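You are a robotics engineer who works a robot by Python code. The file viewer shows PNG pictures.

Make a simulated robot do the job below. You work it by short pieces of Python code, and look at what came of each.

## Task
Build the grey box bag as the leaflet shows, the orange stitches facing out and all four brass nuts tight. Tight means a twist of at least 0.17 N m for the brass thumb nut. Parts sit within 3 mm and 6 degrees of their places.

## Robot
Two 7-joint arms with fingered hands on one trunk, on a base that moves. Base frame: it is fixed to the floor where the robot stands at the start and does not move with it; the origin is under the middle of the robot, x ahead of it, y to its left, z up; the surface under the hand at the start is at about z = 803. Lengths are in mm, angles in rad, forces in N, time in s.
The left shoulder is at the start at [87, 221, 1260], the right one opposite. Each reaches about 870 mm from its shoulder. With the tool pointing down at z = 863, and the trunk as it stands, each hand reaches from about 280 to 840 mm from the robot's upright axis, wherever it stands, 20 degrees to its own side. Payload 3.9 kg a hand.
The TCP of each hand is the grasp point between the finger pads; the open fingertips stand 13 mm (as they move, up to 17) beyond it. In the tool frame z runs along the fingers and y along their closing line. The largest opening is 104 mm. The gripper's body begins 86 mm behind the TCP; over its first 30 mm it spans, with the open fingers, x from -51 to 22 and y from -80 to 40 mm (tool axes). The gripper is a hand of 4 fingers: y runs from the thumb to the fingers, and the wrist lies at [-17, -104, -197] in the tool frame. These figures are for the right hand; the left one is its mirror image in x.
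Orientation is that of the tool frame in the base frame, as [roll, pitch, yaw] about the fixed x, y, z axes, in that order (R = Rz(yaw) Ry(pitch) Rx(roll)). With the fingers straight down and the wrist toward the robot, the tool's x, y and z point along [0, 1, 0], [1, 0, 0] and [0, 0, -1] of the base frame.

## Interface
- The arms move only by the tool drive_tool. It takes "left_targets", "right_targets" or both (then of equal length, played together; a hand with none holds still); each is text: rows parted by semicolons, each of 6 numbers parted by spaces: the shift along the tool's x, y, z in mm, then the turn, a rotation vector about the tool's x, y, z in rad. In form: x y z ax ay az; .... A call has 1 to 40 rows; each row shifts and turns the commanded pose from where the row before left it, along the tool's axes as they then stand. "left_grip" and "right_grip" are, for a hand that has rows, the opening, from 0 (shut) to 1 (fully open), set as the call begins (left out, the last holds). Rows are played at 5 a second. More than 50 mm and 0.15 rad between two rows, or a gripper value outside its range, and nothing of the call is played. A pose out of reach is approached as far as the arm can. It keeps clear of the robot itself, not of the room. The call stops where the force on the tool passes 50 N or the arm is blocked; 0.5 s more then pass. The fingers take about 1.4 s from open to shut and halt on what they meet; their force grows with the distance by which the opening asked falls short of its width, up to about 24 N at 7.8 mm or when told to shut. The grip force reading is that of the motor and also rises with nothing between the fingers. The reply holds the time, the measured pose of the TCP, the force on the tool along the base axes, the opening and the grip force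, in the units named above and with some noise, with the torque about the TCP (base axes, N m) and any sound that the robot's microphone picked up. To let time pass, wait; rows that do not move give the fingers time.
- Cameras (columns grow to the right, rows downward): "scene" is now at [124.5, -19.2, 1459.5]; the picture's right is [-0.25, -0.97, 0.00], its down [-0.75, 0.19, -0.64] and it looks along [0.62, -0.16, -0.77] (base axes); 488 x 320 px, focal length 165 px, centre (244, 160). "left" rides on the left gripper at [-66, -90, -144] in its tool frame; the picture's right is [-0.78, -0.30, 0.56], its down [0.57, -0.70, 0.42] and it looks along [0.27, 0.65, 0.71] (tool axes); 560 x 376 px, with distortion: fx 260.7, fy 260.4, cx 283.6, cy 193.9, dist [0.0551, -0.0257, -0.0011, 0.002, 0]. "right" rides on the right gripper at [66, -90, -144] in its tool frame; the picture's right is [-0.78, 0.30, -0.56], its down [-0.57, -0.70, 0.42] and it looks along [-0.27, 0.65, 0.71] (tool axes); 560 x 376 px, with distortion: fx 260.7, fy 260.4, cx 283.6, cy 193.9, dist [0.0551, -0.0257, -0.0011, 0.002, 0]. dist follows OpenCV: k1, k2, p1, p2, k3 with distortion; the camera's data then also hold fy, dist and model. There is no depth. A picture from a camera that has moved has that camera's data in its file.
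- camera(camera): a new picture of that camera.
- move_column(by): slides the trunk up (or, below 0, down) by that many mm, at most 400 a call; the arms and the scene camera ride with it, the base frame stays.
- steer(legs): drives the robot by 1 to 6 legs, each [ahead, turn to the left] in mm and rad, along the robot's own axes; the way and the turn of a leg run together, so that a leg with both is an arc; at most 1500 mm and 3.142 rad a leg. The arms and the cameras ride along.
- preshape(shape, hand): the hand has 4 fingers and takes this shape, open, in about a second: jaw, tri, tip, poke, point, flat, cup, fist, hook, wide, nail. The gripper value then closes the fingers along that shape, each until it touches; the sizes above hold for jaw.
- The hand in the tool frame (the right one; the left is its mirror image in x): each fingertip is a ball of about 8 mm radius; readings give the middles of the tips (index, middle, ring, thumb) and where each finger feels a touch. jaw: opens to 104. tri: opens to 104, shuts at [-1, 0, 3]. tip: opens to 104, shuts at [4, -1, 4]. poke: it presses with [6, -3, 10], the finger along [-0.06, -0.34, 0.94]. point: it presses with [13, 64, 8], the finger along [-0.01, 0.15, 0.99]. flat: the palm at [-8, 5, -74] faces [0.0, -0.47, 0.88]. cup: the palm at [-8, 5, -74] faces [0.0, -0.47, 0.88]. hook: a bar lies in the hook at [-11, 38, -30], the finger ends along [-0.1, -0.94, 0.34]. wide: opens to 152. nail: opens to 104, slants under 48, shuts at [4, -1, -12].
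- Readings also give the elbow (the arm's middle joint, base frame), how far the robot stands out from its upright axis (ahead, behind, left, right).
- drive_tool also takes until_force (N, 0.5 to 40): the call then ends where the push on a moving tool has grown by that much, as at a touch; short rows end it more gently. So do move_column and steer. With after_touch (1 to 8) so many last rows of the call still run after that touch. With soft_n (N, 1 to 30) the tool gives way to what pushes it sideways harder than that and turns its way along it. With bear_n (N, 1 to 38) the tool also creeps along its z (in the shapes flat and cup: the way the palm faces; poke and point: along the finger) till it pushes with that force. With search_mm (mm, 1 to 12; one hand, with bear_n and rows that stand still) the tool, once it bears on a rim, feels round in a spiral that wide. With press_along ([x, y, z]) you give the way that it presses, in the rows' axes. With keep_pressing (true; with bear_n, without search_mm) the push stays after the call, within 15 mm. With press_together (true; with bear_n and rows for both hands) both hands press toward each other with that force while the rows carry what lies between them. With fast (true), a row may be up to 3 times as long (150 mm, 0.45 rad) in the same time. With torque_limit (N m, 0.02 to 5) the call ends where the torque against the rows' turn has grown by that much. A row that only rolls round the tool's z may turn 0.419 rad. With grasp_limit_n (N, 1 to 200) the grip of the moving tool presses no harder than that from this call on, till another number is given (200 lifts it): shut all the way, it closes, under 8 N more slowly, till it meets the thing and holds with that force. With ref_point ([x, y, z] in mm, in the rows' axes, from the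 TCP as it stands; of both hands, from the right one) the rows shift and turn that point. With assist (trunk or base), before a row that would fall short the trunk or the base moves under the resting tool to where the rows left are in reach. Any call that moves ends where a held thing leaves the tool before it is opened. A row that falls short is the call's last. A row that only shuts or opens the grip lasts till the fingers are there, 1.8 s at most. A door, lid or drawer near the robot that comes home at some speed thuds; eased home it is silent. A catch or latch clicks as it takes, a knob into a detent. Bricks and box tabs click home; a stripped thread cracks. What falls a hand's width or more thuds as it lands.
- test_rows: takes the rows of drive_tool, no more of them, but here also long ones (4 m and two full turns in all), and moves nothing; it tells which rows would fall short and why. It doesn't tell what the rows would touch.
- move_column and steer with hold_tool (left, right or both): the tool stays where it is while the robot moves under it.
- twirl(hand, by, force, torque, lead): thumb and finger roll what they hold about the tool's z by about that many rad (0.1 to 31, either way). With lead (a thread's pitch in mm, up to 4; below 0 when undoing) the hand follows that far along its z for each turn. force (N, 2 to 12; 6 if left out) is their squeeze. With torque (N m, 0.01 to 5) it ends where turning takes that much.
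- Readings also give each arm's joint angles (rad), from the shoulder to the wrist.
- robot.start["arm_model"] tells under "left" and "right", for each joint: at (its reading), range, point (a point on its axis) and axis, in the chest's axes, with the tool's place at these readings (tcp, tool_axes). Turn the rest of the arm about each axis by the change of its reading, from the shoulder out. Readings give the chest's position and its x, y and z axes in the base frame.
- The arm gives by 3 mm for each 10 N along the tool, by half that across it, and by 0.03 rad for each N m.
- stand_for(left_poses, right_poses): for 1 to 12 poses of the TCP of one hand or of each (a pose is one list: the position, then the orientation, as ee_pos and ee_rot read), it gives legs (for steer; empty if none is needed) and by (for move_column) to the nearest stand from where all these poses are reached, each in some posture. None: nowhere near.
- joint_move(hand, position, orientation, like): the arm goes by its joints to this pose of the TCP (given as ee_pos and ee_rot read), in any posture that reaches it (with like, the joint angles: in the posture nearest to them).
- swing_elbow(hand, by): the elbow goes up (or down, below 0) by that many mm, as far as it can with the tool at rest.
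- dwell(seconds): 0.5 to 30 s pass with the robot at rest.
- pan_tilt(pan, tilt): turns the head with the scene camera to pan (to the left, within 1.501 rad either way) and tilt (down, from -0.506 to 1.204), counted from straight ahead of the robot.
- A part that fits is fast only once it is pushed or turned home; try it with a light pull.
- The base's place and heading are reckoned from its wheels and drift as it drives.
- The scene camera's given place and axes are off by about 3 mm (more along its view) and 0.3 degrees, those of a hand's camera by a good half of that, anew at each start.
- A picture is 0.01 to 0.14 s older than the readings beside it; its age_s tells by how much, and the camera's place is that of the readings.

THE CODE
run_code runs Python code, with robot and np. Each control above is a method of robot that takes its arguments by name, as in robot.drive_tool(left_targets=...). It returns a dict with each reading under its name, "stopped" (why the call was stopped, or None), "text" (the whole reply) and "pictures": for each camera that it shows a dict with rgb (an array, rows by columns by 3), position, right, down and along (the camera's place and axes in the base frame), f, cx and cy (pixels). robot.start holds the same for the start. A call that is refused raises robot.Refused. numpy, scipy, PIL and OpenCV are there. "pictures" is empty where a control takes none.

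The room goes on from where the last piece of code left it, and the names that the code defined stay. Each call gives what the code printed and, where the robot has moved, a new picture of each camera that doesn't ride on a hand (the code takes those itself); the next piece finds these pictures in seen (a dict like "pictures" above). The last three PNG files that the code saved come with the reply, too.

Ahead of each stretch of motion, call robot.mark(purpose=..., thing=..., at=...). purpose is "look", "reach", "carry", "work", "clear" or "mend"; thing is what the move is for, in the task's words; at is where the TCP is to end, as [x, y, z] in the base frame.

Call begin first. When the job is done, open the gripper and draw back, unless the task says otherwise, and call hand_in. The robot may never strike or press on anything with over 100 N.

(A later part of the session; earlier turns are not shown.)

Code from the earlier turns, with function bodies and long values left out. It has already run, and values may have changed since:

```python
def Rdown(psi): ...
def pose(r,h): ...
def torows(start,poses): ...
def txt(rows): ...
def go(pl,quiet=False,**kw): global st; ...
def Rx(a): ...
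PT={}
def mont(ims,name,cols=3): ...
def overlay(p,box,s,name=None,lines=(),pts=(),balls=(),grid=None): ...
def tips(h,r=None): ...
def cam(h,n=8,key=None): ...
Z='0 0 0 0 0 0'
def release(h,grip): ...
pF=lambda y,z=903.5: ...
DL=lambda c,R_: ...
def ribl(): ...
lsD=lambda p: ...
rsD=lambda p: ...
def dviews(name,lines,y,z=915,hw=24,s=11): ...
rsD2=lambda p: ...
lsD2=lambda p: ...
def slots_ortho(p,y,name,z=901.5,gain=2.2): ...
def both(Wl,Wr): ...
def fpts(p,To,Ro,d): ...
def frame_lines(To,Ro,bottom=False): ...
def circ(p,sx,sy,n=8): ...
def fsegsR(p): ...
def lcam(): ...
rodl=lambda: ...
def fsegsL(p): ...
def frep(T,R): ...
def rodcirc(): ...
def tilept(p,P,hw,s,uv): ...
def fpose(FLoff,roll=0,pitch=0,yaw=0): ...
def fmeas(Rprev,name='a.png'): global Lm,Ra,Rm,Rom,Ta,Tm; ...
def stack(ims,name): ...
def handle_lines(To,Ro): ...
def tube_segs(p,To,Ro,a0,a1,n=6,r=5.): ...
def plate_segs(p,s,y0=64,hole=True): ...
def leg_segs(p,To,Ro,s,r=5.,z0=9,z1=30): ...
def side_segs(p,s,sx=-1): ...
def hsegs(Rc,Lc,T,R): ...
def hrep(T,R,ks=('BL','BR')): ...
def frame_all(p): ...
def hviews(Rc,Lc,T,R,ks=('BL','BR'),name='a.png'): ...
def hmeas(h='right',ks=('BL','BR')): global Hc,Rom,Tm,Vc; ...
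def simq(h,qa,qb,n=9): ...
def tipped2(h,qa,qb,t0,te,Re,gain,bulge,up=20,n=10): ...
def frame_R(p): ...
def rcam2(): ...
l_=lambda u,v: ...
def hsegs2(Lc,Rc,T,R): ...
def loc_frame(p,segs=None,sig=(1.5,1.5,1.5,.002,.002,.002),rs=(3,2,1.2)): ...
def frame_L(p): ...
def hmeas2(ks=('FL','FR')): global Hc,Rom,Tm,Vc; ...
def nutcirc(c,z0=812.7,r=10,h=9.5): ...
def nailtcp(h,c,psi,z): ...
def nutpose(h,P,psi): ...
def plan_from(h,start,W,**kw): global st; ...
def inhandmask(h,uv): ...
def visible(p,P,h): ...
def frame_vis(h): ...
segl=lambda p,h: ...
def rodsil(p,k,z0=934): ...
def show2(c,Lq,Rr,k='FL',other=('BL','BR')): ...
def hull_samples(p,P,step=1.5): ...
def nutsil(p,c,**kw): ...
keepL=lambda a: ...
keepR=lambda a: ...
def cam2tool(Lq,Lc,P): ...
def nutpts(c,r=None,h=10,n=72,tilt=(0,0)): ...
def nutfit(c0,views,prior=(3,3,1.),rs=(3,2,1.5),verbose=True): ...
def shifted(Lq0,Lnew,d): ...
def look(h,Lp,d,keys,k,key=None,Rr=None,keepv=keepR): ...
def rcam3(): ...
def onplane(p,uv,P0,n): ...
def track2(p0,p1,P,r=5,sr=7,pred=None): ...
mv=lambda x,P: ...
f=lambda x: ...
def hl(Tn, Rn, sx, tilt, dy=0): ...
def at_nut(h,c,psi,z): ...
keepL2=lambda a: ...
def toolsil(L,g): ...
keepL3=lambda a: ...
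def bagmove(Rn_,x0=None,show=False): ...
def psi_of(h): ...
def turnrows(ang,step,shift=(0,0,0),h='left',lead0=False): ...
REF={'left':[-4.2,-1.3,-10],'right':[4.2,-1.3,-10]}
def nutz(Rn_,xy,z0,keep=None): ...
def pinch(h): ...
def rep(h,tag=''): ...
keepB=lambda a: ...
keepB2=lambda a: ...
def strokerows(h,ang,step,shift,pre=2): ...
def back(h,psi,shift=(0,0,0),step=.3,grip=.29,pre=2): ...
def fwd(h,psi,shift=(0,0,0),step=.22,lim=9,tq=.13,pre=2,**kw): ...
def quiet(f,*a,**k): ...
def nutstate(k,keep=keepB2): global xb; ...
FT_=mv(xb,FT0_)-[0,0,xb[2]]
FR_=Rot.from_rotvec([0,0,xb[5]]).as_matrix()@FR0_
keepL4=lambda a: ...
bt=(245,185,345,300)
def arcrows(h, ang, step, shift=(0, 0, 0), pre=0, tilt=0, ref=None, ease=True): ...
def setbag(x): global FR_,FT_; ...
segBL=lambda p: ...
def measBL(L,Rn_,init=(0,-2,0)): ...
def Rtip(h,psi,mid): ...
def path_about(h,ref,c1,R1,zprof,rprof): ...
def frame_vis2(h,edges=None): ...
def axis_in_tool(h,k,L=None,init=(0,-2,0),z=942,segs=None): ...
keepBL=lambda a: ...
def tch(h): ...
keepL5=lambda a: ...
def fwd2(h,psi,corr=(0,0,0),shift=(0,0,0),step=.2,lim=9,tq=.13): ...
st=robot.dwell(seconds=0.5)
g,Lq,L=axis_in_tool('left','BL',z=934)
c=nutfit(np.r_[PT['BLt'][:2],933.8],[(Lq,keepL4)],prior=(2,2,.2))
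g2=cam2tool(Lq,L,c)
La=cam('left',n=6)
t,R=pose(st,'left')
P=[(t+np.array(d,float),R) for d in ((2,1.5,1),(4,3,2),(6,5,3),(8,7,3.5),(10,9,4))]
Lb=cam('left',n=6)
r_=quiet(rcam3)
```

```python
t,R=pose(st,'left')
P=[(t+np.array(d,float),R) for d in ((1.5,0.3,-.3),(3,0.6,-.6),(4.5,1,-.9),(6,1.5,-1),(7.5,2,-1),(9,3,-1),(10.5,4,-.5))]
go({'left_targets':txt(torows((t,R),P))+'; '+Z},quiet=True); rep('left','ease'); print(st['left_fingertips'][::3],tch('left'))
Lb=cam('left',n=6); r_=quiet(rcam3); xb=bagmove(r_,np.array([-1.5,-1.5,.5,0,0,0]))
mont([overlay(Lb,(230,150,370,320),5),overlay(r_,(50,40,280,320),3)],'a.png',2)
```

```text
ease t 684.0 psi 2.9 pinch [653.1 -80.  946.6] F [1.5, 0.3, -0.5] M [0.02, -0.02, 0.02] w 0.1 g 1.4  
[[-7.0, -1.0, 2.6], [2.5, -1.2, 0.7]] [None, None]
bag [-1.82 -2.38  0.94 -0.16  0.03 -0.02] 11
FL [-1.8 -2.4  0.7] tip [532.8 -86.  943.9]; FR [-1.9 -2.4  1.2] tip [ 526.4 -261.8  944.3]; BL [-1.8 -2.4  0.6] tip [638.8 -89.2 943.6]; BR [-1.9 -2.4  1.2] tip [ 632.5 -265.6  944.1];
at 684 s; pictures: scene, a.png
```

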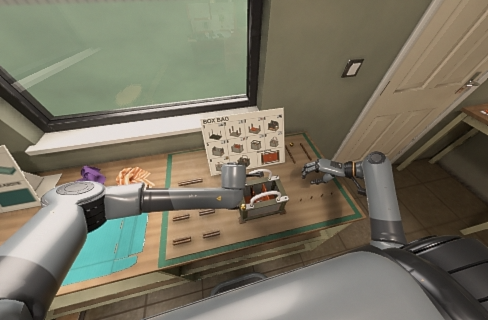

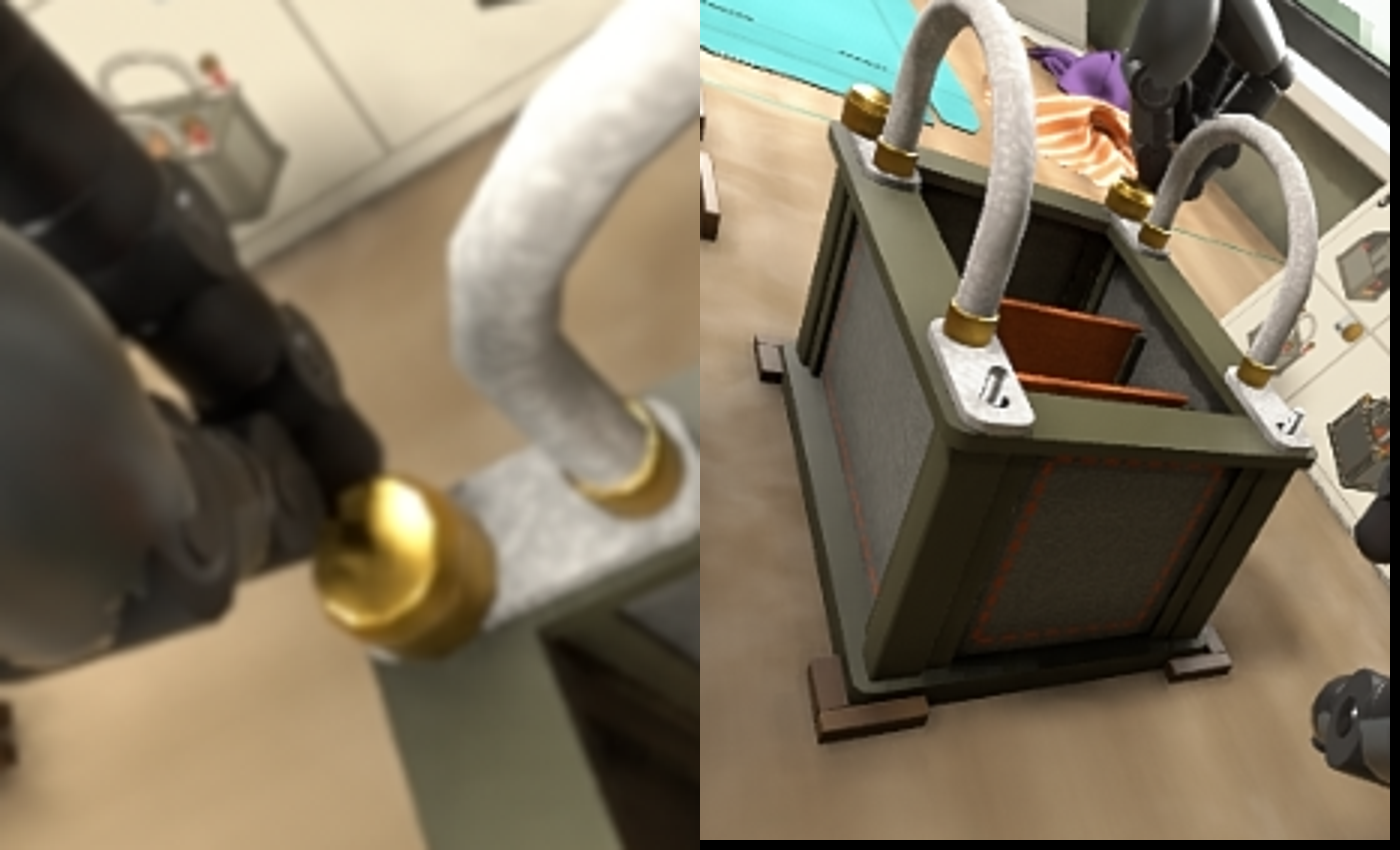

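```python
setbag(xb)
cn=PT['BLt'][:2]+[0.3,2.6]
Rf=Rdown(34)@Rx(0.5)
robot.mark(purpose='reach',thing='brass nut',at=[cn[0],cn[1]+3,944])
rows=path_about('left',[-3,-2.2,0],[*cn,965],Rdown(20),[.15,.45,.75,.95,1,1,1],[0,0,.05,.3,.6,.88,1])
go({'left_targets':rows},quiet=True); rep('left','up')
rows=path_about('left',[-3,-2.2,0],[*cn,944.6],Rf,[0,0,0,.05,.25,.5,.75,.92,1],[.1,.3,.55,.8,.95,1,1,1,1])
go({'left_targets':rows+'; '+Z+'; '+Z},left_grip=.3,grasp_limit_n=10,quiet=True); rep('left','down'); print(st['left_mean force'],st['left_fingertips'][::3])
g,Lq,L=axis_in_tool('left','BL',z=934); c=nutfit(np.r_[PT['BLt'][:2],933.8],[(Lq,keepL4)],prior=(2,2,.2)); g2=cam2tool(Lq,L,c); print(g,g2)
r_=nutstate('BL',keepBL)
mont([overlay(Lq,(240,180,460,376),4,lines=[nutsil(Lq,c)]+[(np.array([a,b])@FR_.T+FT_,(255,0,255)) for _,a,b in frame_vis2('left')(Lq)]),overlay(r_,(165,70,235,135),11)],'a.png',2)
```

```text
up t 686.0 psi 20.2 pinch [639.2 -86.7 965. ] F [-0.2, -0.5, 0.8] M [0.02, 0.02, 0.01] w 0.1 g 0.4  
down t 688.3 psi 33.9 pinch [640.8 -86.6 943.5] F [0.5, 0.4, -1.0] M [0.03, 0.0, 0.0] w 31.4 g 0.0  
[-0.01, 0.35, -0.09] [[-9.1, 22.7, 4.3], [-0.7, -24.4, 2.8]]
loc_frame [-0.19 -2.06 -0.4 ] [ 0.29  0.1  -6.71] [-0.07, -0.0, 0.1, 0.0]
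nut [638.48 -90.35 933.82] bias [0.49] [32]
[-0.25 -3.32  9.13] [-0.98 -4.24  9.32]
   bag [-1.84 -2.64  1.32 -0.11  0.01 -0.07] nut below tip 9.88
at 688 s; pictures: scene, a.png
```

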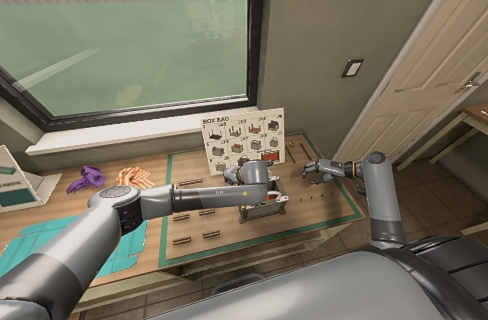

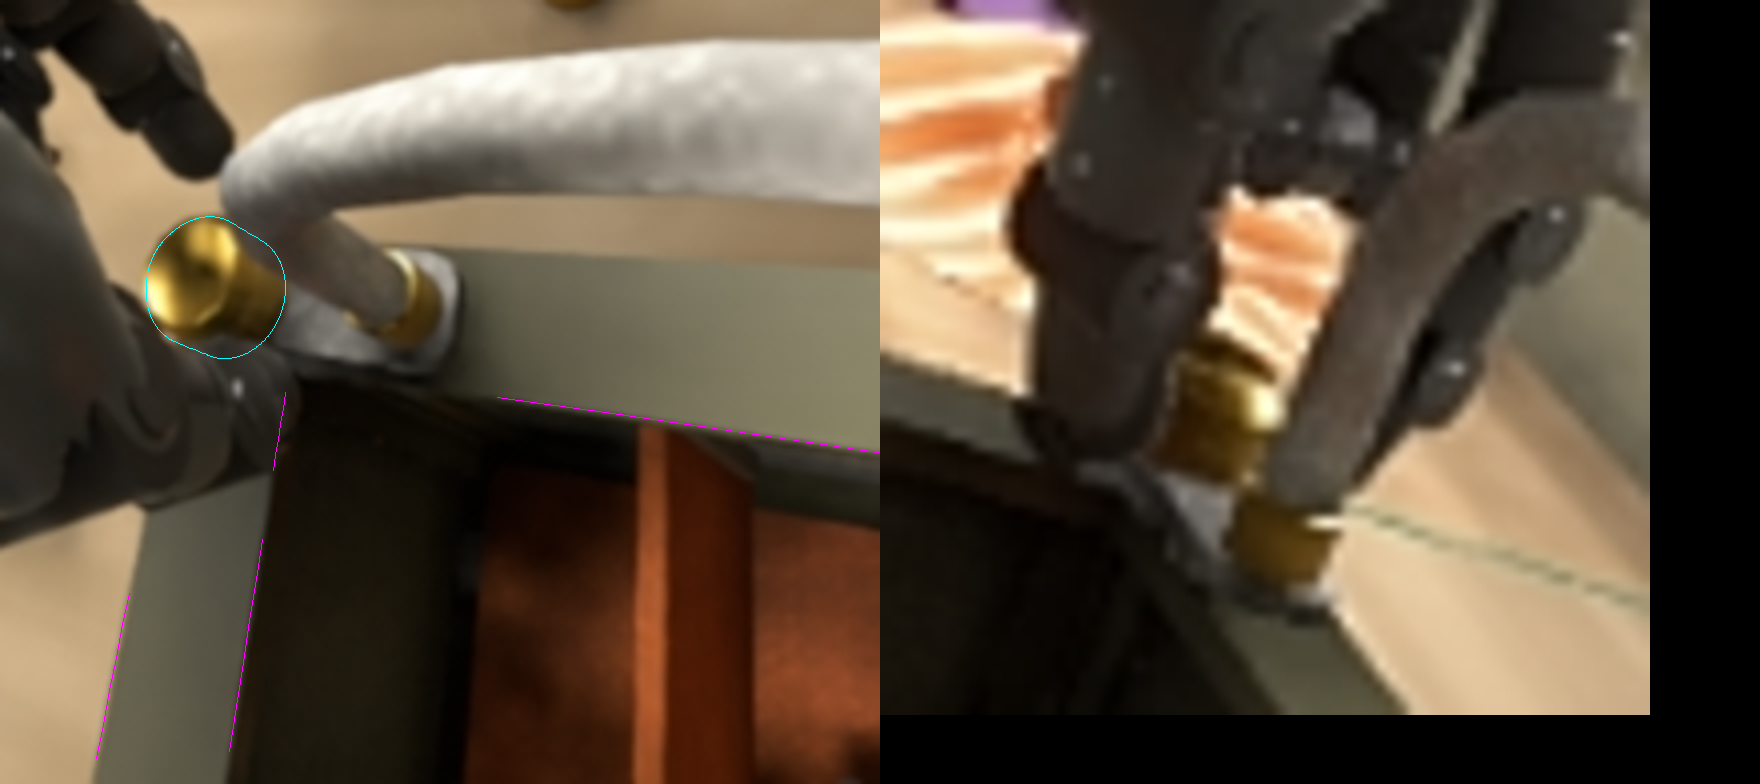

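```python
go({'left_targets':'0.9 -0.7 0 -0.015 0 0; 0.8 -0.6 0 -0.015 0 0; '+Z+'; '+Z},ref_point=REF['left'],quiet=True); rep('left','pos'); print(st['left_mean force'])
g,Lq,L=axis_in_tool('left','BL',z=934); c=nutfit(np.r_[PT['BLt'][:2],933.8],[(Lq,keepL4)],prior=(2,2,.2)); g2=cam2tool(Lq,L,c); print(g,g2)
def nutM(h):
    # twist about the nut's axis: the wrist's torque less the part of the side force
    t,R=pose(st,h); r=R@np.array(REF[h]); F=np.array(st[h+'_contact_force']); return st[h+'_moment'][2]-(r[0]*F[1]-r[1]*F[0])/1000
def finish(h,corr=(0,0,0),goal=.21,nmax=6,da=.05):
    go({h+'_targets':'%.2f %.2f %.2f 0 0 0; '%tuple(corr)+Z},quiet=True,grasp_limit_n=200,**{h+'_grip':0}); rep(h,'grip'); print('   M %.3f'%nutM(h),st[h+'_fingertips'][::3],tch(h))
    for i in range(nmax):
        ft=st[h+'_fingertips']
        if nutM(h)>=goal: return True
        if np.linalg.norm(st[h+'_contact_force'][:2])>4.5 or ft[0][1]-ft[3][1]<24: return False
        go({h+'_targets':'0 0 0 0 0 %.3f'%da},ref_point=REF[h],quiet=True); rep(h,'turn'); print('   M %.3f'%nutM(h),st[h+'_fingertips'][::3],tch(h))
    return nutM(h)>=goal
e=(g+g2)/2-np.array([-3.0,-2.4,9.3]); print(e)
if np.abs(e[:2]).max()<1.6:
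    robot.mark(purpose='work',thing='brass nut',at=pose(st,'left')[0].tolist())
    ok=finish('left',(e[0]*.6,e[1]*.6,0)); print(ok)
    Lb=cam('left',n=6); r_=nutstate('BL',keepBL)
    mont([overlay(Lb,bt,5,lines=[toolsil(Lb,[-3,-2.2,9.4])]),overlay(r_,(165,70,235,135),9)],'a.png',2)
```

```text
pos t 689.2 psi 33.9 pinch [639.8 -86.7 945.2] F [0.3, -0.4, 0.3] M [0.02, -0.02, 0.0] w 31.4 g 0.0  
[-0.25, -0.15, -0.16]
loc_frame [-1.91 -2.04 -0.77] [ 0.29  0.01 -6.21] [-0.05, 0.04, -0.32, 0.06]
nut [638.91 -90.55 933.81] bias [0.39] [36]
[-1.68 -1.22 10.44] [-2.83 -1.9  10.62]
[0.75 0.84 1.23]
grip t 691.1 psi 34.0 pinch [639.  -85.8 943.3] F [1.3, -1.7, -0.1] M [0.02, -0.05, 0.05] w 14.2 g 17.1  
   M 0.045 [[-8.0, 11.2, 3.5], [0.5, -18.8, 1.6]] [[-6.4, 6.2, 4.2], [0.1, -12.9, 0.8]]
turn t 691.8 psi 31.3 pinch [638.6 -85.8 943. ] F [1.7, -0.9, 0.2] M [0.04, -0.06, 0.06] w 14.3 g 24.1  
   M 0.054 [[-8.0, 11.2, 3.5], [0.4, -18.0, 1.7]] [[-5.5, 6.9, 3.3], [-0.9, -13.6, 0.9]]
turn t 692.3 psi 28.7 pinch [638.5 -85.3 943.1] F [1.4, -1.6, 0.0] M [0.04, -0.03, 0.1] w 13.8 g 23.8  
   M 0.094 [[-8.0, 11.2, 3.5], [0.4, -18.0, 1.7]] [[-7.3, 6.9, 3.5], [-0.7, -12.9, 2.1]]
turn t 692.9 psi 25.7 pinch [637.5 -84.3 943.4] F [2.4, -1.2, 0.5] M [0.02, -0.03, 0.22] w 13.9 g 24.0  
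   M 0.211 [[-8.0, 11.2, 3.5], [-0.6, -18.7, 2.1]] [[-6.8, 6.9, 3.0], [-0.9, -13.4, 2.0]]
True
   bag [-1.72 -2.1   1.31 -0.09 -0.1   0.02] nut below tip 9.76
at 693 s; pictures: scene, a.png
```

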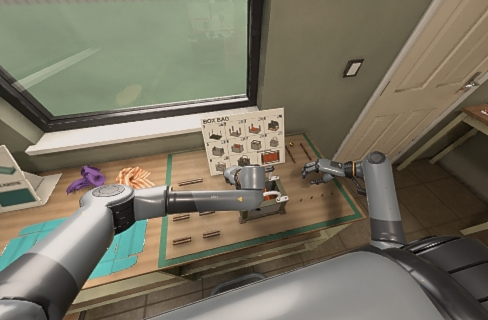

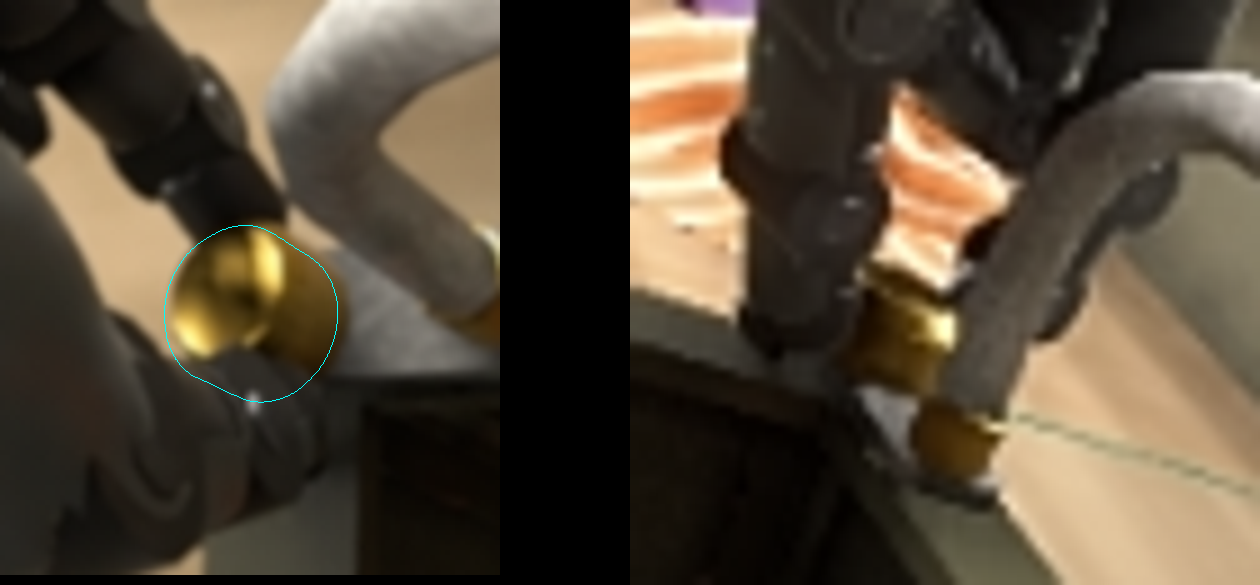

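```python
go({'left_targets':'0 0 0 0 0 0.04'},ref_point=REF['left'],quiet=True); rep('left','turn'); m=nutM('left'); print('   M %.3f'%m,st['left_fingertips'][::3],tch('left'))
if m>=.2 or st['left_fingertips'][0][1]-st['left_fingertips'][3][1]<25:
    robot.mark(purpose='clear',thing='brass nut',at=(pose(st,'left')[0]+[0,0,30]).tolist())
    release('left',0.3); rep('left','open')
r_=nutstate('BL',keepBL)
```

```text
turn t 693.3 psi 23.5 pinch [637.5 -84.1 943.4] F [3.3, -1.4, -0.7] M [0.03, -0.02, 0.15] w 13.9 g 24.0  
   M 0.137 [[-8.0, 11.2, 3.5], [-0.6, -18.7, 2.1]] [[-7.0, 7.0, 2.7], [-2.1, -13.3, 2.1]]
   bag [-1.75 -2.09  1.2  -0.13 -0.07 -0.01] nut below tip 9.66
at 693 s; pictures: scene
```

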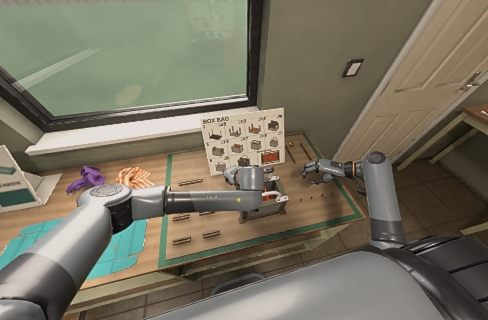

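```python
ms=[]
for i in range(6):
    F=pose(st,'left')[1].T@np.array(st['left_contact_force'])
    go({'left_targets':'%.2f %.2f 0 0 0 0.05'%tuple(np.clip(F[:2]*.12,-.4,.4))},ref_point=REF['left'],quiet=True); rep('left','turn'); ms.append(nutM('left')); ft=st['left_fingertips']; print('   M %.3f'%ms[-1],ft[::3],tch('left'))
    if (len(ms)>1 and min(ms[-2:])>=.21) or ft[0][1]-ft[3][1]<26 or np.linalg.norm(st['left_contact_force'][:2])>5.5: break
Lb=cam('left',n=6); r_=nutstate('BL',keepBL)
mont([overlay(Lb,bt,5,lines=[toolsil(Lb,[-3,-2.2,9.4])]),overlay(r_,(165,70,235,135),9)],'a.png',2)
```

```text
turn t 693.7 psi 20.7 pinch [638.3 -85.6 944.1] F [1.5, 0.6, -0.1] M [0.05, 0.0, 0.13] w 13.9 g 24.1  
   M 0.125 [[-8.0, 11.2, 3.5], [-0.6, -18.7, 2.1]] [[-7.0, 6.8, 3.4], [-1.8, -13.0, 1.8]]
turn t 694.1 psi 17.9 pinch [638.3 -85.3 944.2] F [1.9, -0.5, -0.2] M [0.01, -0.02, 0.18] w 14.2 g 24.1  
   M 0.173 [[-8.0, 11.2, 3.5], [-1.2, -17.5, 2.2]] [[-7.6, 7.2, 2.6], [-2.2, -13.0, 2.6]]
turn t 694.6 psi 14.8 pinch [638.2 -85.3 944.5] F [1.5, -0.3, -0.2] M [0.03, -0.03, 0.21] w 14.2 g 24.6  
   M 0.205 [[-8.0, 11.2, 3.5], [-1.2, -17.5, 2.2]] [[-6.8, 7.1, 3.9], [-2.4, -13.3, 2.1]]
turn t 695.1 psi 12.1 pinch [638.7 -84.5 944.4] F [-0.5, -0.1, -0.2] M [0.02, 0.01, 0.17] w 14.1 g 24.3  
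   M 0.172 [[-8.0, 11.2, 3.5], [-1.2, -17.5, 2.2]] [[-7.4, 6.8, 3.1], [-1.9, -12.5, 2.7]]
turn t 696.3 psi 9.2 pinch [638.1 -84.3 944.7] F [2.3, -0.5, -1.4] M [0.03, -0.04, 0.2] w 14.1 g 23.8  
   M 0.192 [[-8.0, 11.2, 3.5], [-1.2, -17.5, 2.2]] [[-7.1, 6.3, 3.6], [-2.7, -12.9, 2.0]]
turn t 696.8 psi 6.4 pinch [638.5 -85.  944.9] F [2.2, 0.9, -1.6] M [0.03, -0.05, 0.21] w 13.9 g 24.1  
   M 0.205 [[-8.0, 11.2, 3.5], [-1.2, -17.5, 2.2]] [[-7.1, 6.8, 2.5], [-1.1, -13.1, 2.0]]
   bag [-1.91 -2.14  1.38 -0.14 -0.46 -0.11] nut below tip 9.71
at 697 s; pictures: scene, a.png
```

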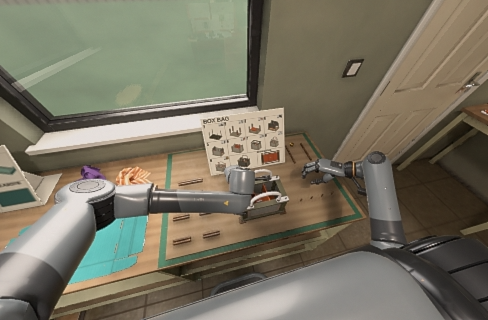

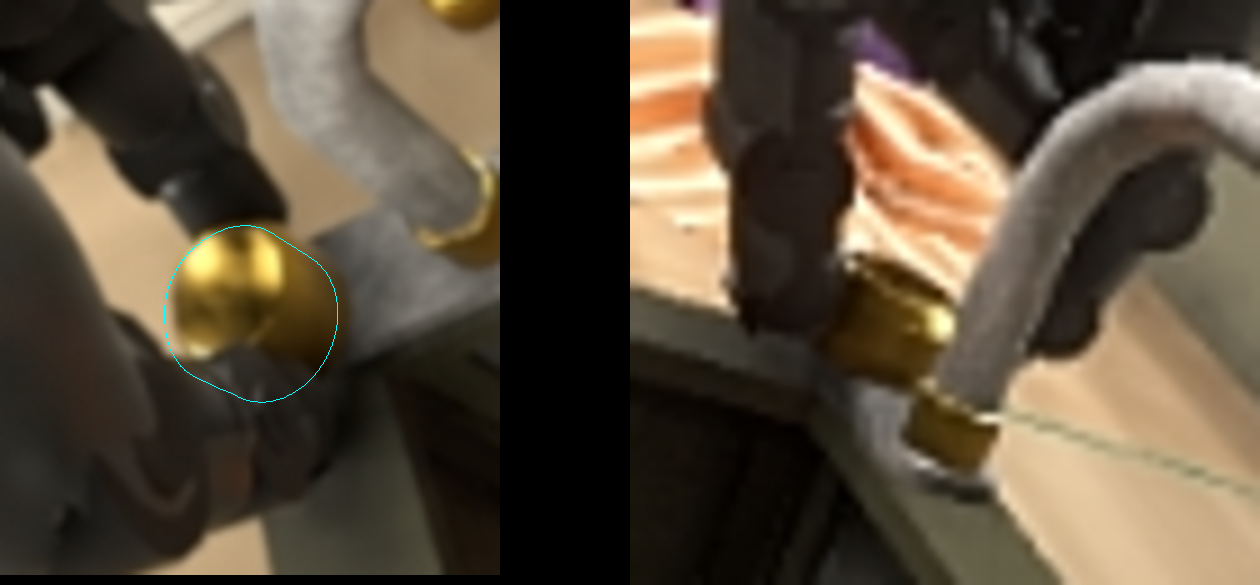

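```python
go({'left_targets':'; '.join(['0.03 0.12 0.2 0 0 0.06']*5)},ref_point=REF['left'],torque_limit=.05,quiet=True); rep('left','turn'); ft=st['left_fingertips']; m=nutM('left'); print('   M %.3f'%m,ft[::3],tch('left'))
Lb2=cam('left',n=8); r_=nutstate('BL',keepBL)
mont([overlay(Lb,bt,5),overlay(Lb2,bt,5),overlay(r_,(165,70,235,135),8)],'a.png',3)
```

```text
turn t 698.3 psi -10.9 pinch [641.6 -83.9 943.5] F [5.0, 2.1, -0.6] M [-0.03, -0.08, 0.1] w 11.8 g 23.5  
   M 0.093 [[-7.6, 9.3, 4.0], [5.3, -14.2, 0.4]] [[-8.2, 5.5, 2.7], [1.3, -10.1, 0.0]]
   bag [-2.01 -2.5   1.16 -0.12 -0.28 -0.1 ] nut below tip 9.30
at 698 s; pictures: scene, a.png
```

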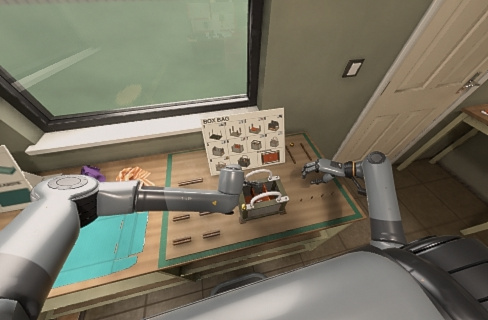

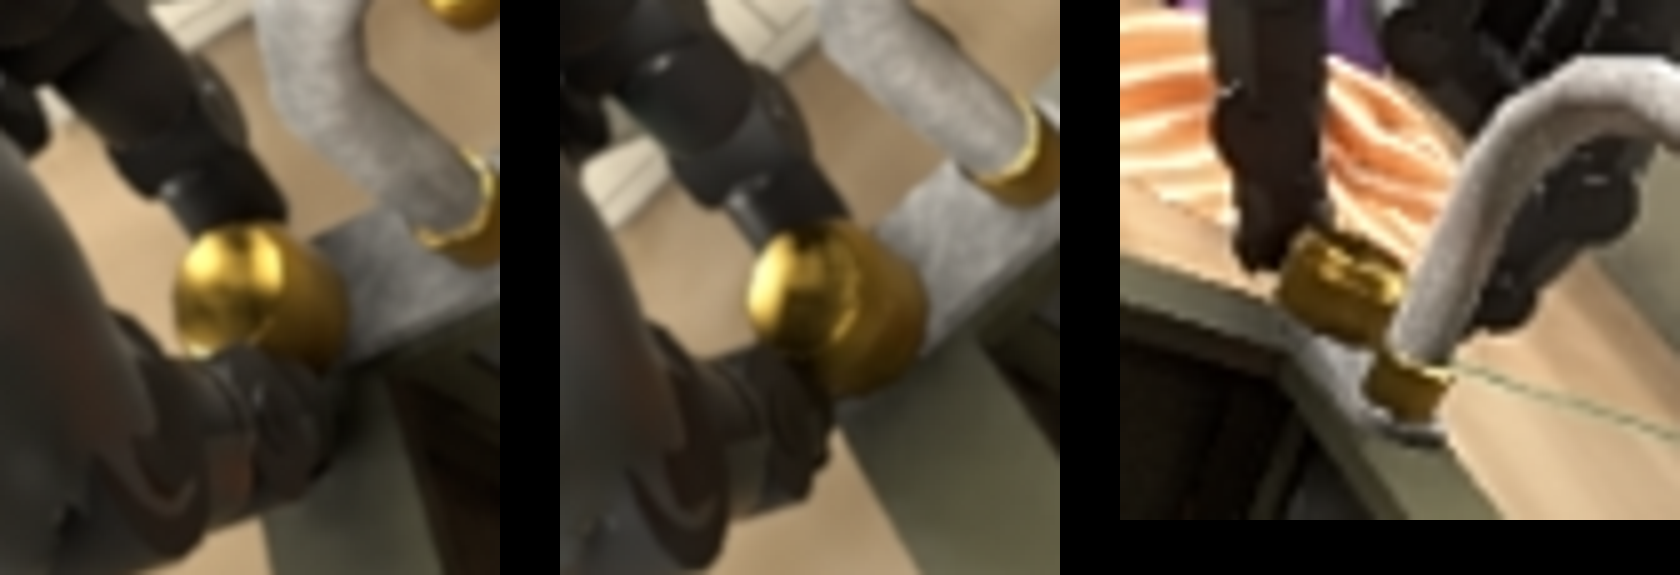

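```python
robot.mark(purpose='clear',thing='brass nut',at=(pose(st,'left')[0]+[0,0,30]).tolist())
release('left',0.32); rep('left','open'); print(st['left_fingertips'][::3],tch('left'))
r_=nutstate('BL',keepBL); setbag(xb)
Lb2=cam('left',n=8)
mont([overlay(Lb2,(230,150,370,320),5),overlay(r_,(50,40,280,320),3)],'a.png',2)
```

```text
open t 700.3 psi -10.9 pinch [640.9 -82.6 944.5] F [0.3, -0.1, -0.9] M [0.01, 0.01, 0.06] w 33.0 g 0.0  
[[-9.7, 23.1, 3.3], [0.1, -25.8, 2.5]] [None, None]
   bag [-1.56 -2.54  0.86 -0.16  0.15 -0.2 ] nut below tip 9.21
at 700 s; pictures: scene, a.png
```

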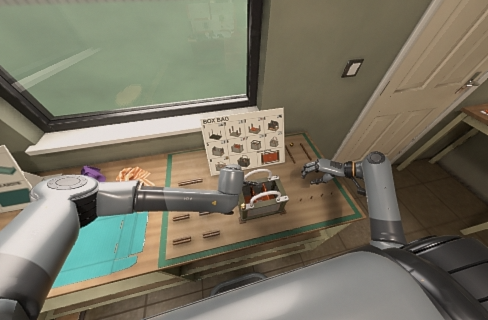

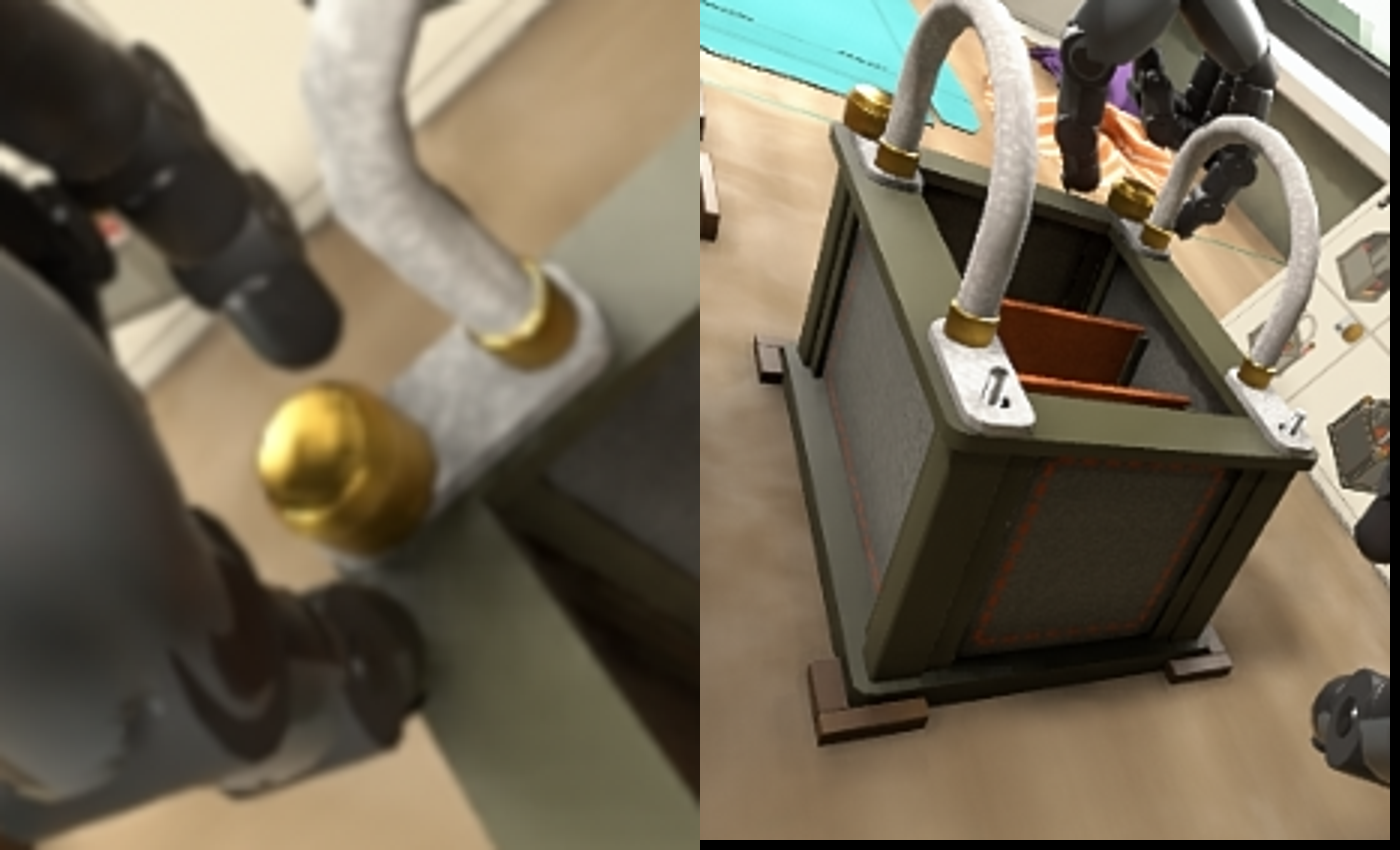

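```python
cn=PT['BLt'][:2]+[0.3,2.6]; R3=[1.0,0.0,0]
Rf=Rdown(30)@Rx(-1.5)
robot.mark(purpose='reach',thing='brass nut, with three fingers',at=[cn[0],cn[1]-1,945])
rows=path_about('left',R3,[*cn,964],Rdown(18),[.15,.45,.75,.95,1,1],[0,.08,.3,.55,.8,1])
go({'left_targets':rows},quiet=True); rep('left','up')
st=robot.preshape(shape='tri',hand='left')
rows=path_about('left',R3,[*cn,945.6],Rf,[0,0,0,.05,.25,.5,.75,.92,1],[.1,.3,.55,.8,.95,1,1,1,1])
go({'left_targets':rows+'; '+Z+'; '+Z},left_grip=.28,grasp_limit_n=10,quiet=True); REF['left']=[1.0,0.0,3]; rep('left','down'); print(st['left_mean force'],st['left_fingertips'])
g,Lq,L=axis_in_tool('left','BL',z=934); c=nutfit(np.r_[PT['BLt'][:2],933.8],[(Lq,keepL4)],prior=(2,2,.2)); g2=cam2tool(Lq,L,c); print(g,g2)
r_=nutstate('BL',keepBL)
mont([overlay(Lq,(220,150,440,376),4,lines=[nutsil(Lq,c)]+[(np.array([a,b])@FR_.T+FT_,(255,0,255)) for _,a,b in frame_vis2('left')(Lq)]),overlay(r_,(165,70,235,135),11)],'a.png',2)
```

```text
up t 702.6 psi 17.6 pinch [637.1 -93.4 961.4] F [-0.4, -0.2, 0.7] M [0.0, -0.01, 0.02] w 32.6 g 0.0  
down t 705.9 psi 30.1 pinch [640.7 -87.8 946.8] F [-0.5, -0.5, -0.2] M [-0.02, -0.02, 0.0] w 29.4 g 0.0  
[0.03, 0.15, 0.23] [[-8.9, 22.1, 3.7], [11.3, 22.3, 4.1], [29.1, -7.0, -54.2], [0.8, -22.8, 3.9]]
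loc_frame [-0.09 -1.44 -0.08] [ 1.04  0.2  -7.45] [-0.02, 0.03, 0.04, 0.01]
nut [639.45 -90.77 933.81] bias [0.4] [26]
[ 3.53 -0.9  12.8 ] [ 2.56 -1.64 12.97]
   bag [-1.47 -2.48  1.26 -0.11 -0.08 -0.25] nut below tip 9.83
at 706 s; pictures: scene, a.png
```

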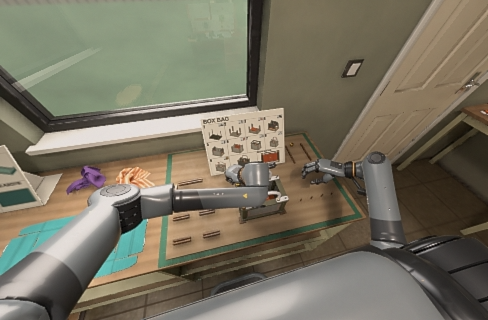

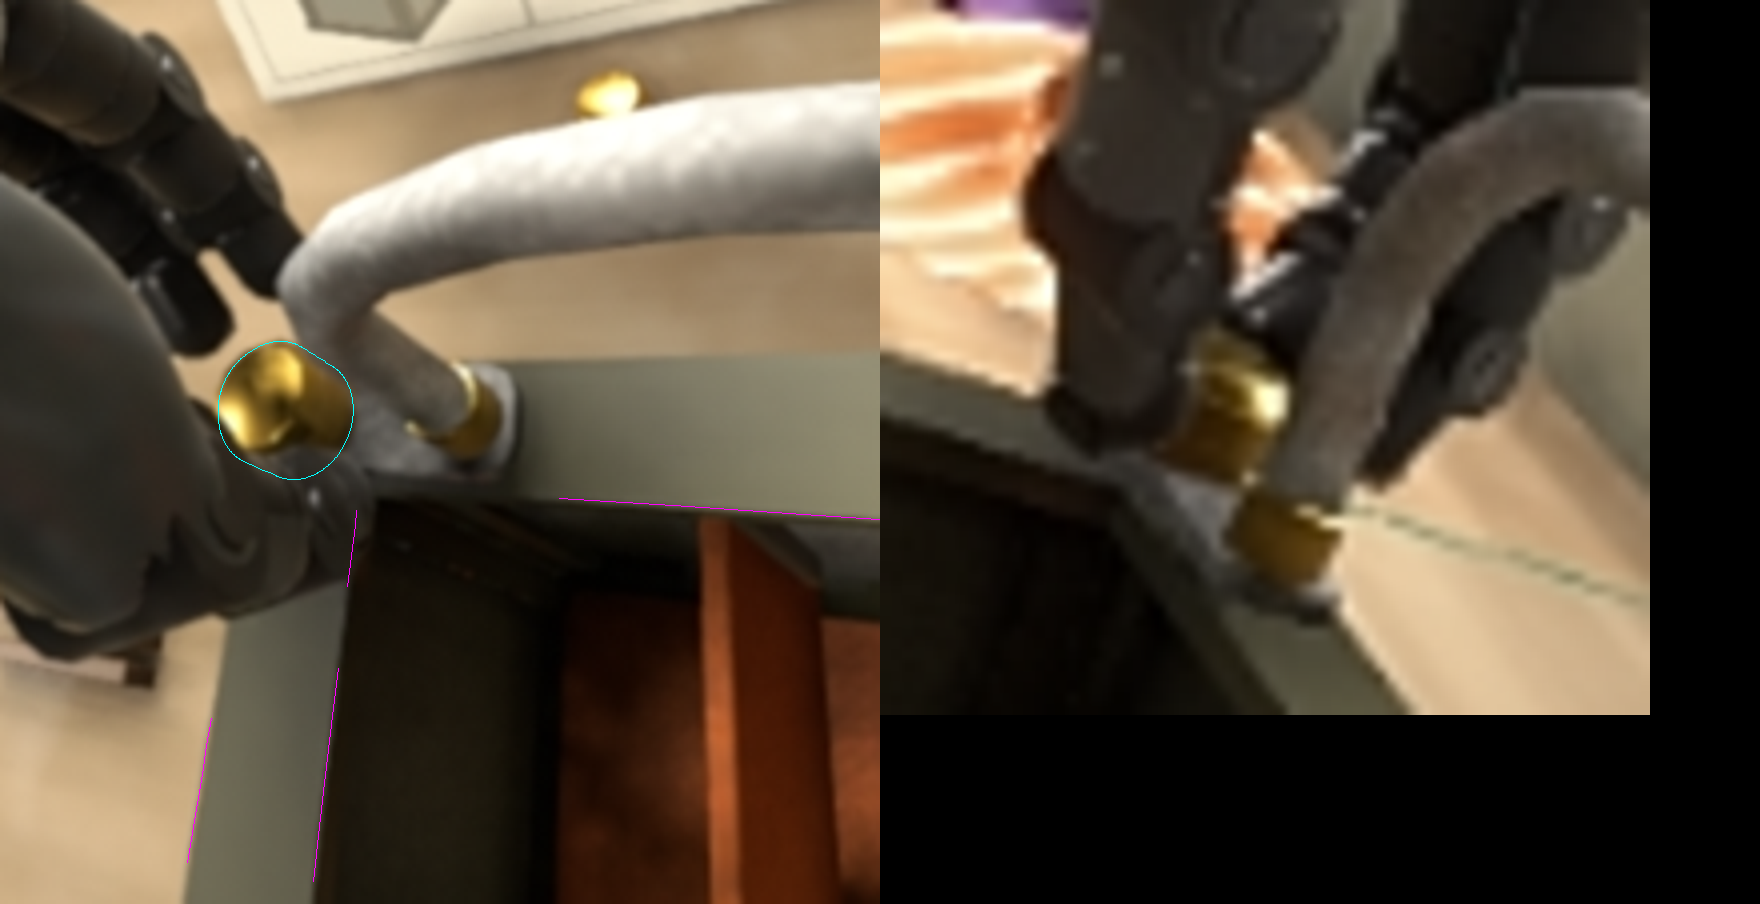

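```python
go({'left_targets':'0.9 -0.8 0.9 0 0 0; 0.8 -0.7 0.8 0 0 0; '+Z+'; '+Z},quiet=True); rep('left','pos'); print(st['left_mean force'])
g,Lq,L=axis_in_tool('left','BL',z=934); c=nutfit(np.r_[PT['BLt'][:2],933.8],[(Lq,keepL4)],prior=(2,2,.2)); g2=cam2tool(Lq,L,c); print(g,g2)
```

```text
pos t 706.8 psi 30.1 pinch [639.8 -86.2 944.3] F [0.3, -0.7, -0.1] M [0.0, 0.01, -0.02] w 30.0 g 0.0  
[-0.26, -0.27, 0.15]
loc_frame [-1.06 -2.39 -0.26] [ 1.04  0.34 -8.17] [-0.02, 0.0, 0.2, -0.04]
nut [639.69 -90.94 933.8 ] bias [0.24] [33]
[ 2.1   0.44 10.14] [ 0.87 -0.17 10.32]
at 707 s; pictures: scene
```

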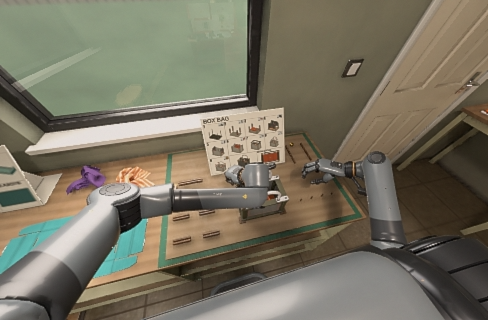

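```python
def tch3(h): x=st.get(h+'_touch') or [None]*4; return [x[0],x[1],x[3]]
def finish3(h,goal=.25,nmax=8,da=.05,grip=True):
    ms=[]
    if grip:
        go({h+'_targets':Z},quiet=True,grasp_limit_n=200,**{h+'_grip':0}); rep(h,'grip'); ft=st[h+'_fingertips']; print('   M %.3f'%nutM(h),ft[0],ft[1],ft[3],tch3(h))
    for i in range(nmax):
        ft=st[h+'_fingertips']; F=pose(st,h)[1].T@np.array(st[h+'_contact_force'])
        if np.linalg.norm(F[:2])>5.5 or max(ft[0][1],ft[1][1])-ft[3][1]<20 or ft[3][2]<0: print('unsteady'); return ms
        go({h+'_targets':'%.2f %.2f 0 0 0 %.3f'%(*np.clip(F[:2]*.12,-.4,.4),da)},ref_point=REF[h],quiet=True); rep(h,'turn'); ms.append(nutM(h)); ft=st[h+'_fingertips']; print('   M %.3f'%ms[-1],ft[0],ft[1],ft[3],tch3(h))
        if len(ms)>1 and np.mean(ms[-2:])>=goal and min(ms[-2:])>goal-.04: break
    return ms
robot.mark(purpose='work',thing='brass nut',at=pose(st,'left')[0].tolist())
ms=finish3('left')
Lb=cam('left',n=6); r_=nutstate('BL',keepBL)
mont([overlay(Lb,(235,165,345,300),5,lines=[toolsil(Lb,[1,0,10.3])]),overlay(r_,(165,70,235,135),9)],'a.png',2)
```

```text
grip t 708.1 psi 30.1 pinch [640.9 -86.  944.3] F [-0.7, 0.8, 0.8] M [0.1, -0.07, 0.01] w 15.6 g 20.7  
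   M 0.010 [-8.1, 13.1, 3.1] [10.3, 12.1, 4.2] [0.3, -18.7, 1.8] [[-3.8, 7.7, 2.8], [7.6, 8.7, 10.9], [0.4, -11.8, 1.9]]
turn t 708.8 psi 27.2 pinch [640.4 -85.9 944.6] F [0.1, 0.6, 0.4] M [0.06, -0.06, 0.08] w 12.4 g 19.2  
   M 0.080 [-8.1, 13.1, 3.1] [10.5, 11.6, 4.0] [-1.6, -16.7, 3.7] [[-4.7, 8.0, 2.6], [8.1, 8.9, 12.1], [-0.9, -11.8, 1.9]]
turn t 709.7 psi 24.7 pinch [640.6 -85.6 944.6] F [-1.1, 0.2, -0.4] M [0.17, -0.1, 0.1] w 11.9 g 24.3  
   M 0.099 [-8.0, 11.8, 2.6] [10.5, 11.6, 4.0] [-1.5, -16.9, 2.3] [[-4.1, 7.7, 3.7], [7.4, 7.3, 12.1], [0.5, -12.1, 1.9]]
turn t 710.9 psi 21.8 pinch [639.6 -85.5 944.5] F [2.7, 1.8, 0.4] M [0.19, -0.08, 0.15] w 12.0 g 24.4  
   M 0.153 [-8.2, 12.5, 4.1] [10.5, 11.6, 4.0] [-2.4, -17.2, 2.1] [[-5.2, 9.2, 2.6], [6.6, 7.9, 12.5], [-1.7, -11.5, 2.6]]
turn t 711.5 psi 18.8 pinch [639.8 -85.4 944.6] F [0.9, 2.9, -0.9] M [0.13, -0.02, 0.22] w 11.0 g 24.6  
   M 0.222 [-8.2, 12.5, 4.1] [10.5, 11.6, 4.0] [-1.8, -15.7, 2.7] [[-6.6, 8.5, 2.6], [7.1, 8.3, 11.5], [-1.5, -10.8, 2.4]]
turn t 712.2 psi 15.9 pinch [640.3 -84.7 945. ] F [1.7, 3.8, -1.2] M [0.1, -0.16, 0.03] w 10.4 g 24.2  
   M 0.032 [-8.2, 12.5, 4.1] [10.8, 9.4, 2.7] [5.2, -14.8, 0.6] [[-6.4, 8.7, 3.1], [7.5, 5.9, 10.9], [2.3, -10.6, -0.4]]
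turn t 712.9 psi 12.9 pinch [641.  -83.5 945. ] F [1.8, 4.8, -1.1] M [-0.02, -0.09, -0.01] w 9.6 g 24.1  
   M -0.007 [-8.2, 12.5, 4.1] [11.0, 4.1, 1.3] [3.7, -14.0, 1.5] [[-5.8, 9.1, 4.1], [5.7, 2.3, 0.0], [1.6, -9.8, 0.1]]
turn t 713.5 psi 10.2 pinch [640.5 -83.8 945.5] F [0.0, 4.2, 0.1] M [-0.04, -0.15, -0.01] w 6.9 g 23.7  
   M -0.010 [-7.8, 14.2, 3.8] [10.7, 2.6, 1.9] [3.4, -14.2, 2.7] [[-6.0, 9.2, 3.6], [5.9, 0.8, -0.2], [1.4, -10.5, 1.1]]
turn t 714.2 psi 7.0 pinch [639.8 -82.9 945.7] F [-1.3, 4.9, -0.2] M [-0.05, -0.07, 0.01] w 7.3 g 23.9  
   M 0.009 [-7.8, 14.2, 3.8] [10.7, 1.4, 0.6] [1.7, -14.9, 1.4] [[-7.7, 9.9, 3.7], [5.6, 0.4, -0.1], [0.4, -10.3, 0.8]]
   bag [-0.86 -2.29  1.1  -0.    0.06 -0.67] nut below tip 8.88
at 714 s; pictures: scene, a.png
```

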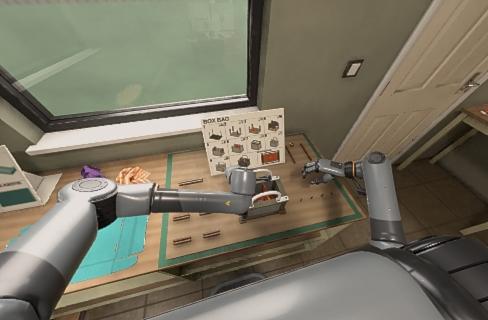

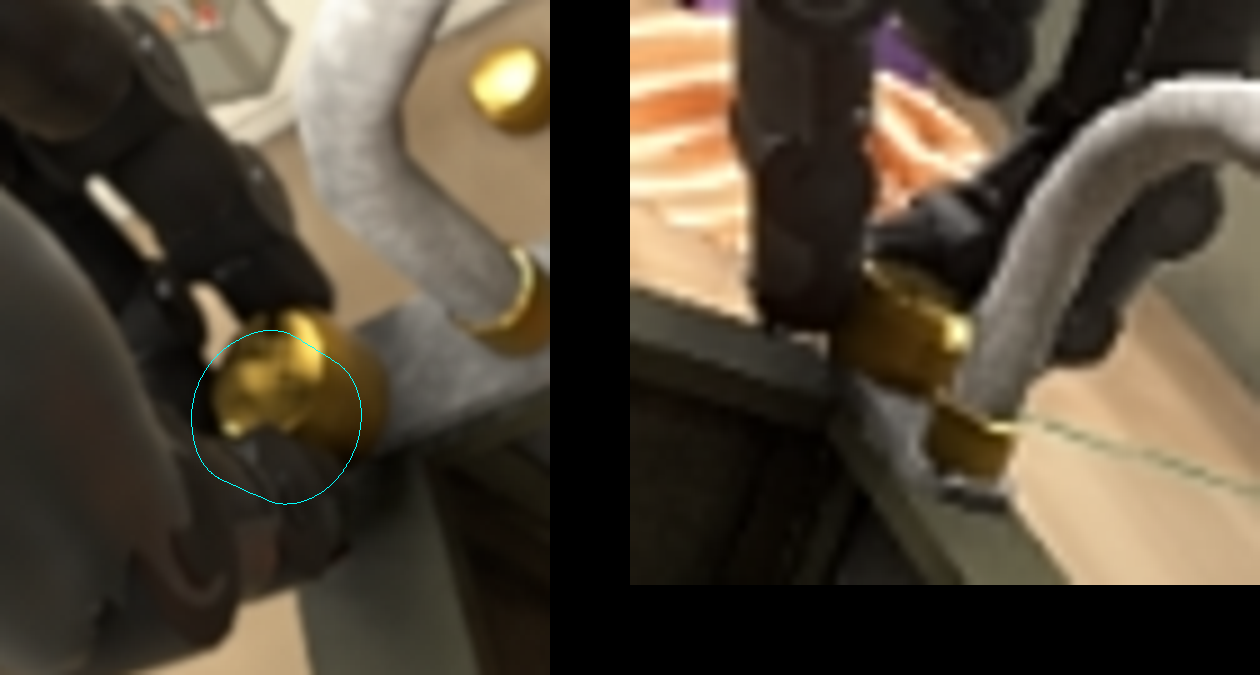

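```python
print(list(st)); print(st['text'])
robot.mark(purpose='clear',thing='brass nut',at=(pose(st,'left')[0]+[0,0,20]).tolist())
release('left',0.3); rep('left','open'); print(list(st))
r_=nutstate('BL',keepBL); setbag(xb)
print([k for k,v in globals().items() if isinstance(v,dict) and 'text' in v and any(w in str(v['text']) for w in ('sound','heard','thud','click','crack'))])
```

```text
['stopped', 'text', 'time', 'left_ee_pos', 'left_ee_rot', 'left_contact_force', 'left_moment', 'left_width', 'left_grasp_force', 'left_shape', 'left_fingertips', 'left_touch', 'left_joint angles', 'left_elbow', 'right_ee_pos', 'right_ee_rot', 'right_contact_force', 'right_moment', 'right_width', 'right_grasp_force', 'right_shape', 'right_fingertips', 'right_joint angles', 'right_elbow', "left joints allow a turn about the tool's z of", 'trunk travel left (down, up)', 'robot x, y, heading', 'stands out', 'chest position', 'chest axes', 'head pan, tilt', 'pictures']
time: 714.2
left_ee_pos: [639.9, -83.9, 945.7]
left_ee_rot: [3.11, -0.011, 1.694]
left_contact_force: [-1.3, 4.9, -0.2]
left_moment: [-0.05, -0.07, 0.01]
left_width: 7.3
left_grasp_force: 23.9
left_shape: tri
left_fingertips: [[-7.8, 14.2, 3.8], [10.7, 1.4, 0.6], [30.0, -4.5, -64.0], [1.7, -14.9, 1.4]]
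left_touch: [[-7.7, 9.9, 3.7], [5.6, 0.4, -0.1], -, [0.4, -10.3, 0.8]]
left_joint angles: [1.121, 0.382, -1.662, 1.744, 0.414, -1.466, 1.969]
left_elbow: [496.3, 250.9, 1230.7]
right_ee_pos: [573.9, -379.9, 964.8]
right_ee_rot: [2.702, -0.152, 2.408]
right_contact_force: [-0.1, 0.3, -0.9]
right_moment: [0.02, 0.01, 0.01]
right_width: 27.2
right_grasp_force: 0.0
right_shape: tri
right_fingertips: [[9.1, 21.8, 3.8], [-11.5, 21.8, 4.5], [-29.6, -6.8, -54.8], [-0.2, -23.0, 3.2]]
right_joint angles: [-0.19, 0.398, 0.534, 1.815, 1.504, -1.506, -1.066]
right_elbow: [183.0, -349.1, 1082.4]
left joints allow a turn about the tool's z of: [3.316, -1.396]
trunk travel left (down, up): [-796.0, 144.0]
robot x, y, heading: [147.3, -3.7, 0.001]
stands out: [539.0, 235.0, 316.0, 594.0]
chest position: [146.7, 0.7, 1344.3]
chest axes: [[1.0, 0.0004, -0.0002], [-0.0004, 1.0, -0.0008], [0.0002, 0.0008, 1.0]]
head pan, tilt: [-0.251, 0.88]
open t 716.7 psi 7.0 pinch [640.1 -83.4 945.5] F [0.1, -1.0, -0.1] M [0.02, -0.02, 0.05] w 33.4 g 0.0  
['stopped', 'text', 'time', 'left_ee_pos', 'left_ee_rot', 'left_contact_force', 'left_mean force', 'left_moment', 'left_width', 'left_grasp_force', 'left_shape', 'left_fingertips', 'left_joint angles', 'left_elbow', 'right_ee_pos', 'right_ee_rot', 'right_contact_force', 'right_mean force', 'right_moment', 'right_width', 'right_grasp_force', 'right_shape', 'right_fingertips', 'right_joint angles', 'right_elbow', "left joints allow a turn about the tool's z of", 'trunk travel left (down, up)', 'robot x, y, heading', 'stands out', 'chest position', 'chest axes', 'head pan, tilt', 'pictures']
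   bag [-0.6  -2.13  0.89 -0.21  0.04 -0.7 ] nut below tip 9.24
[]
at 717 s; pictures: scene
```

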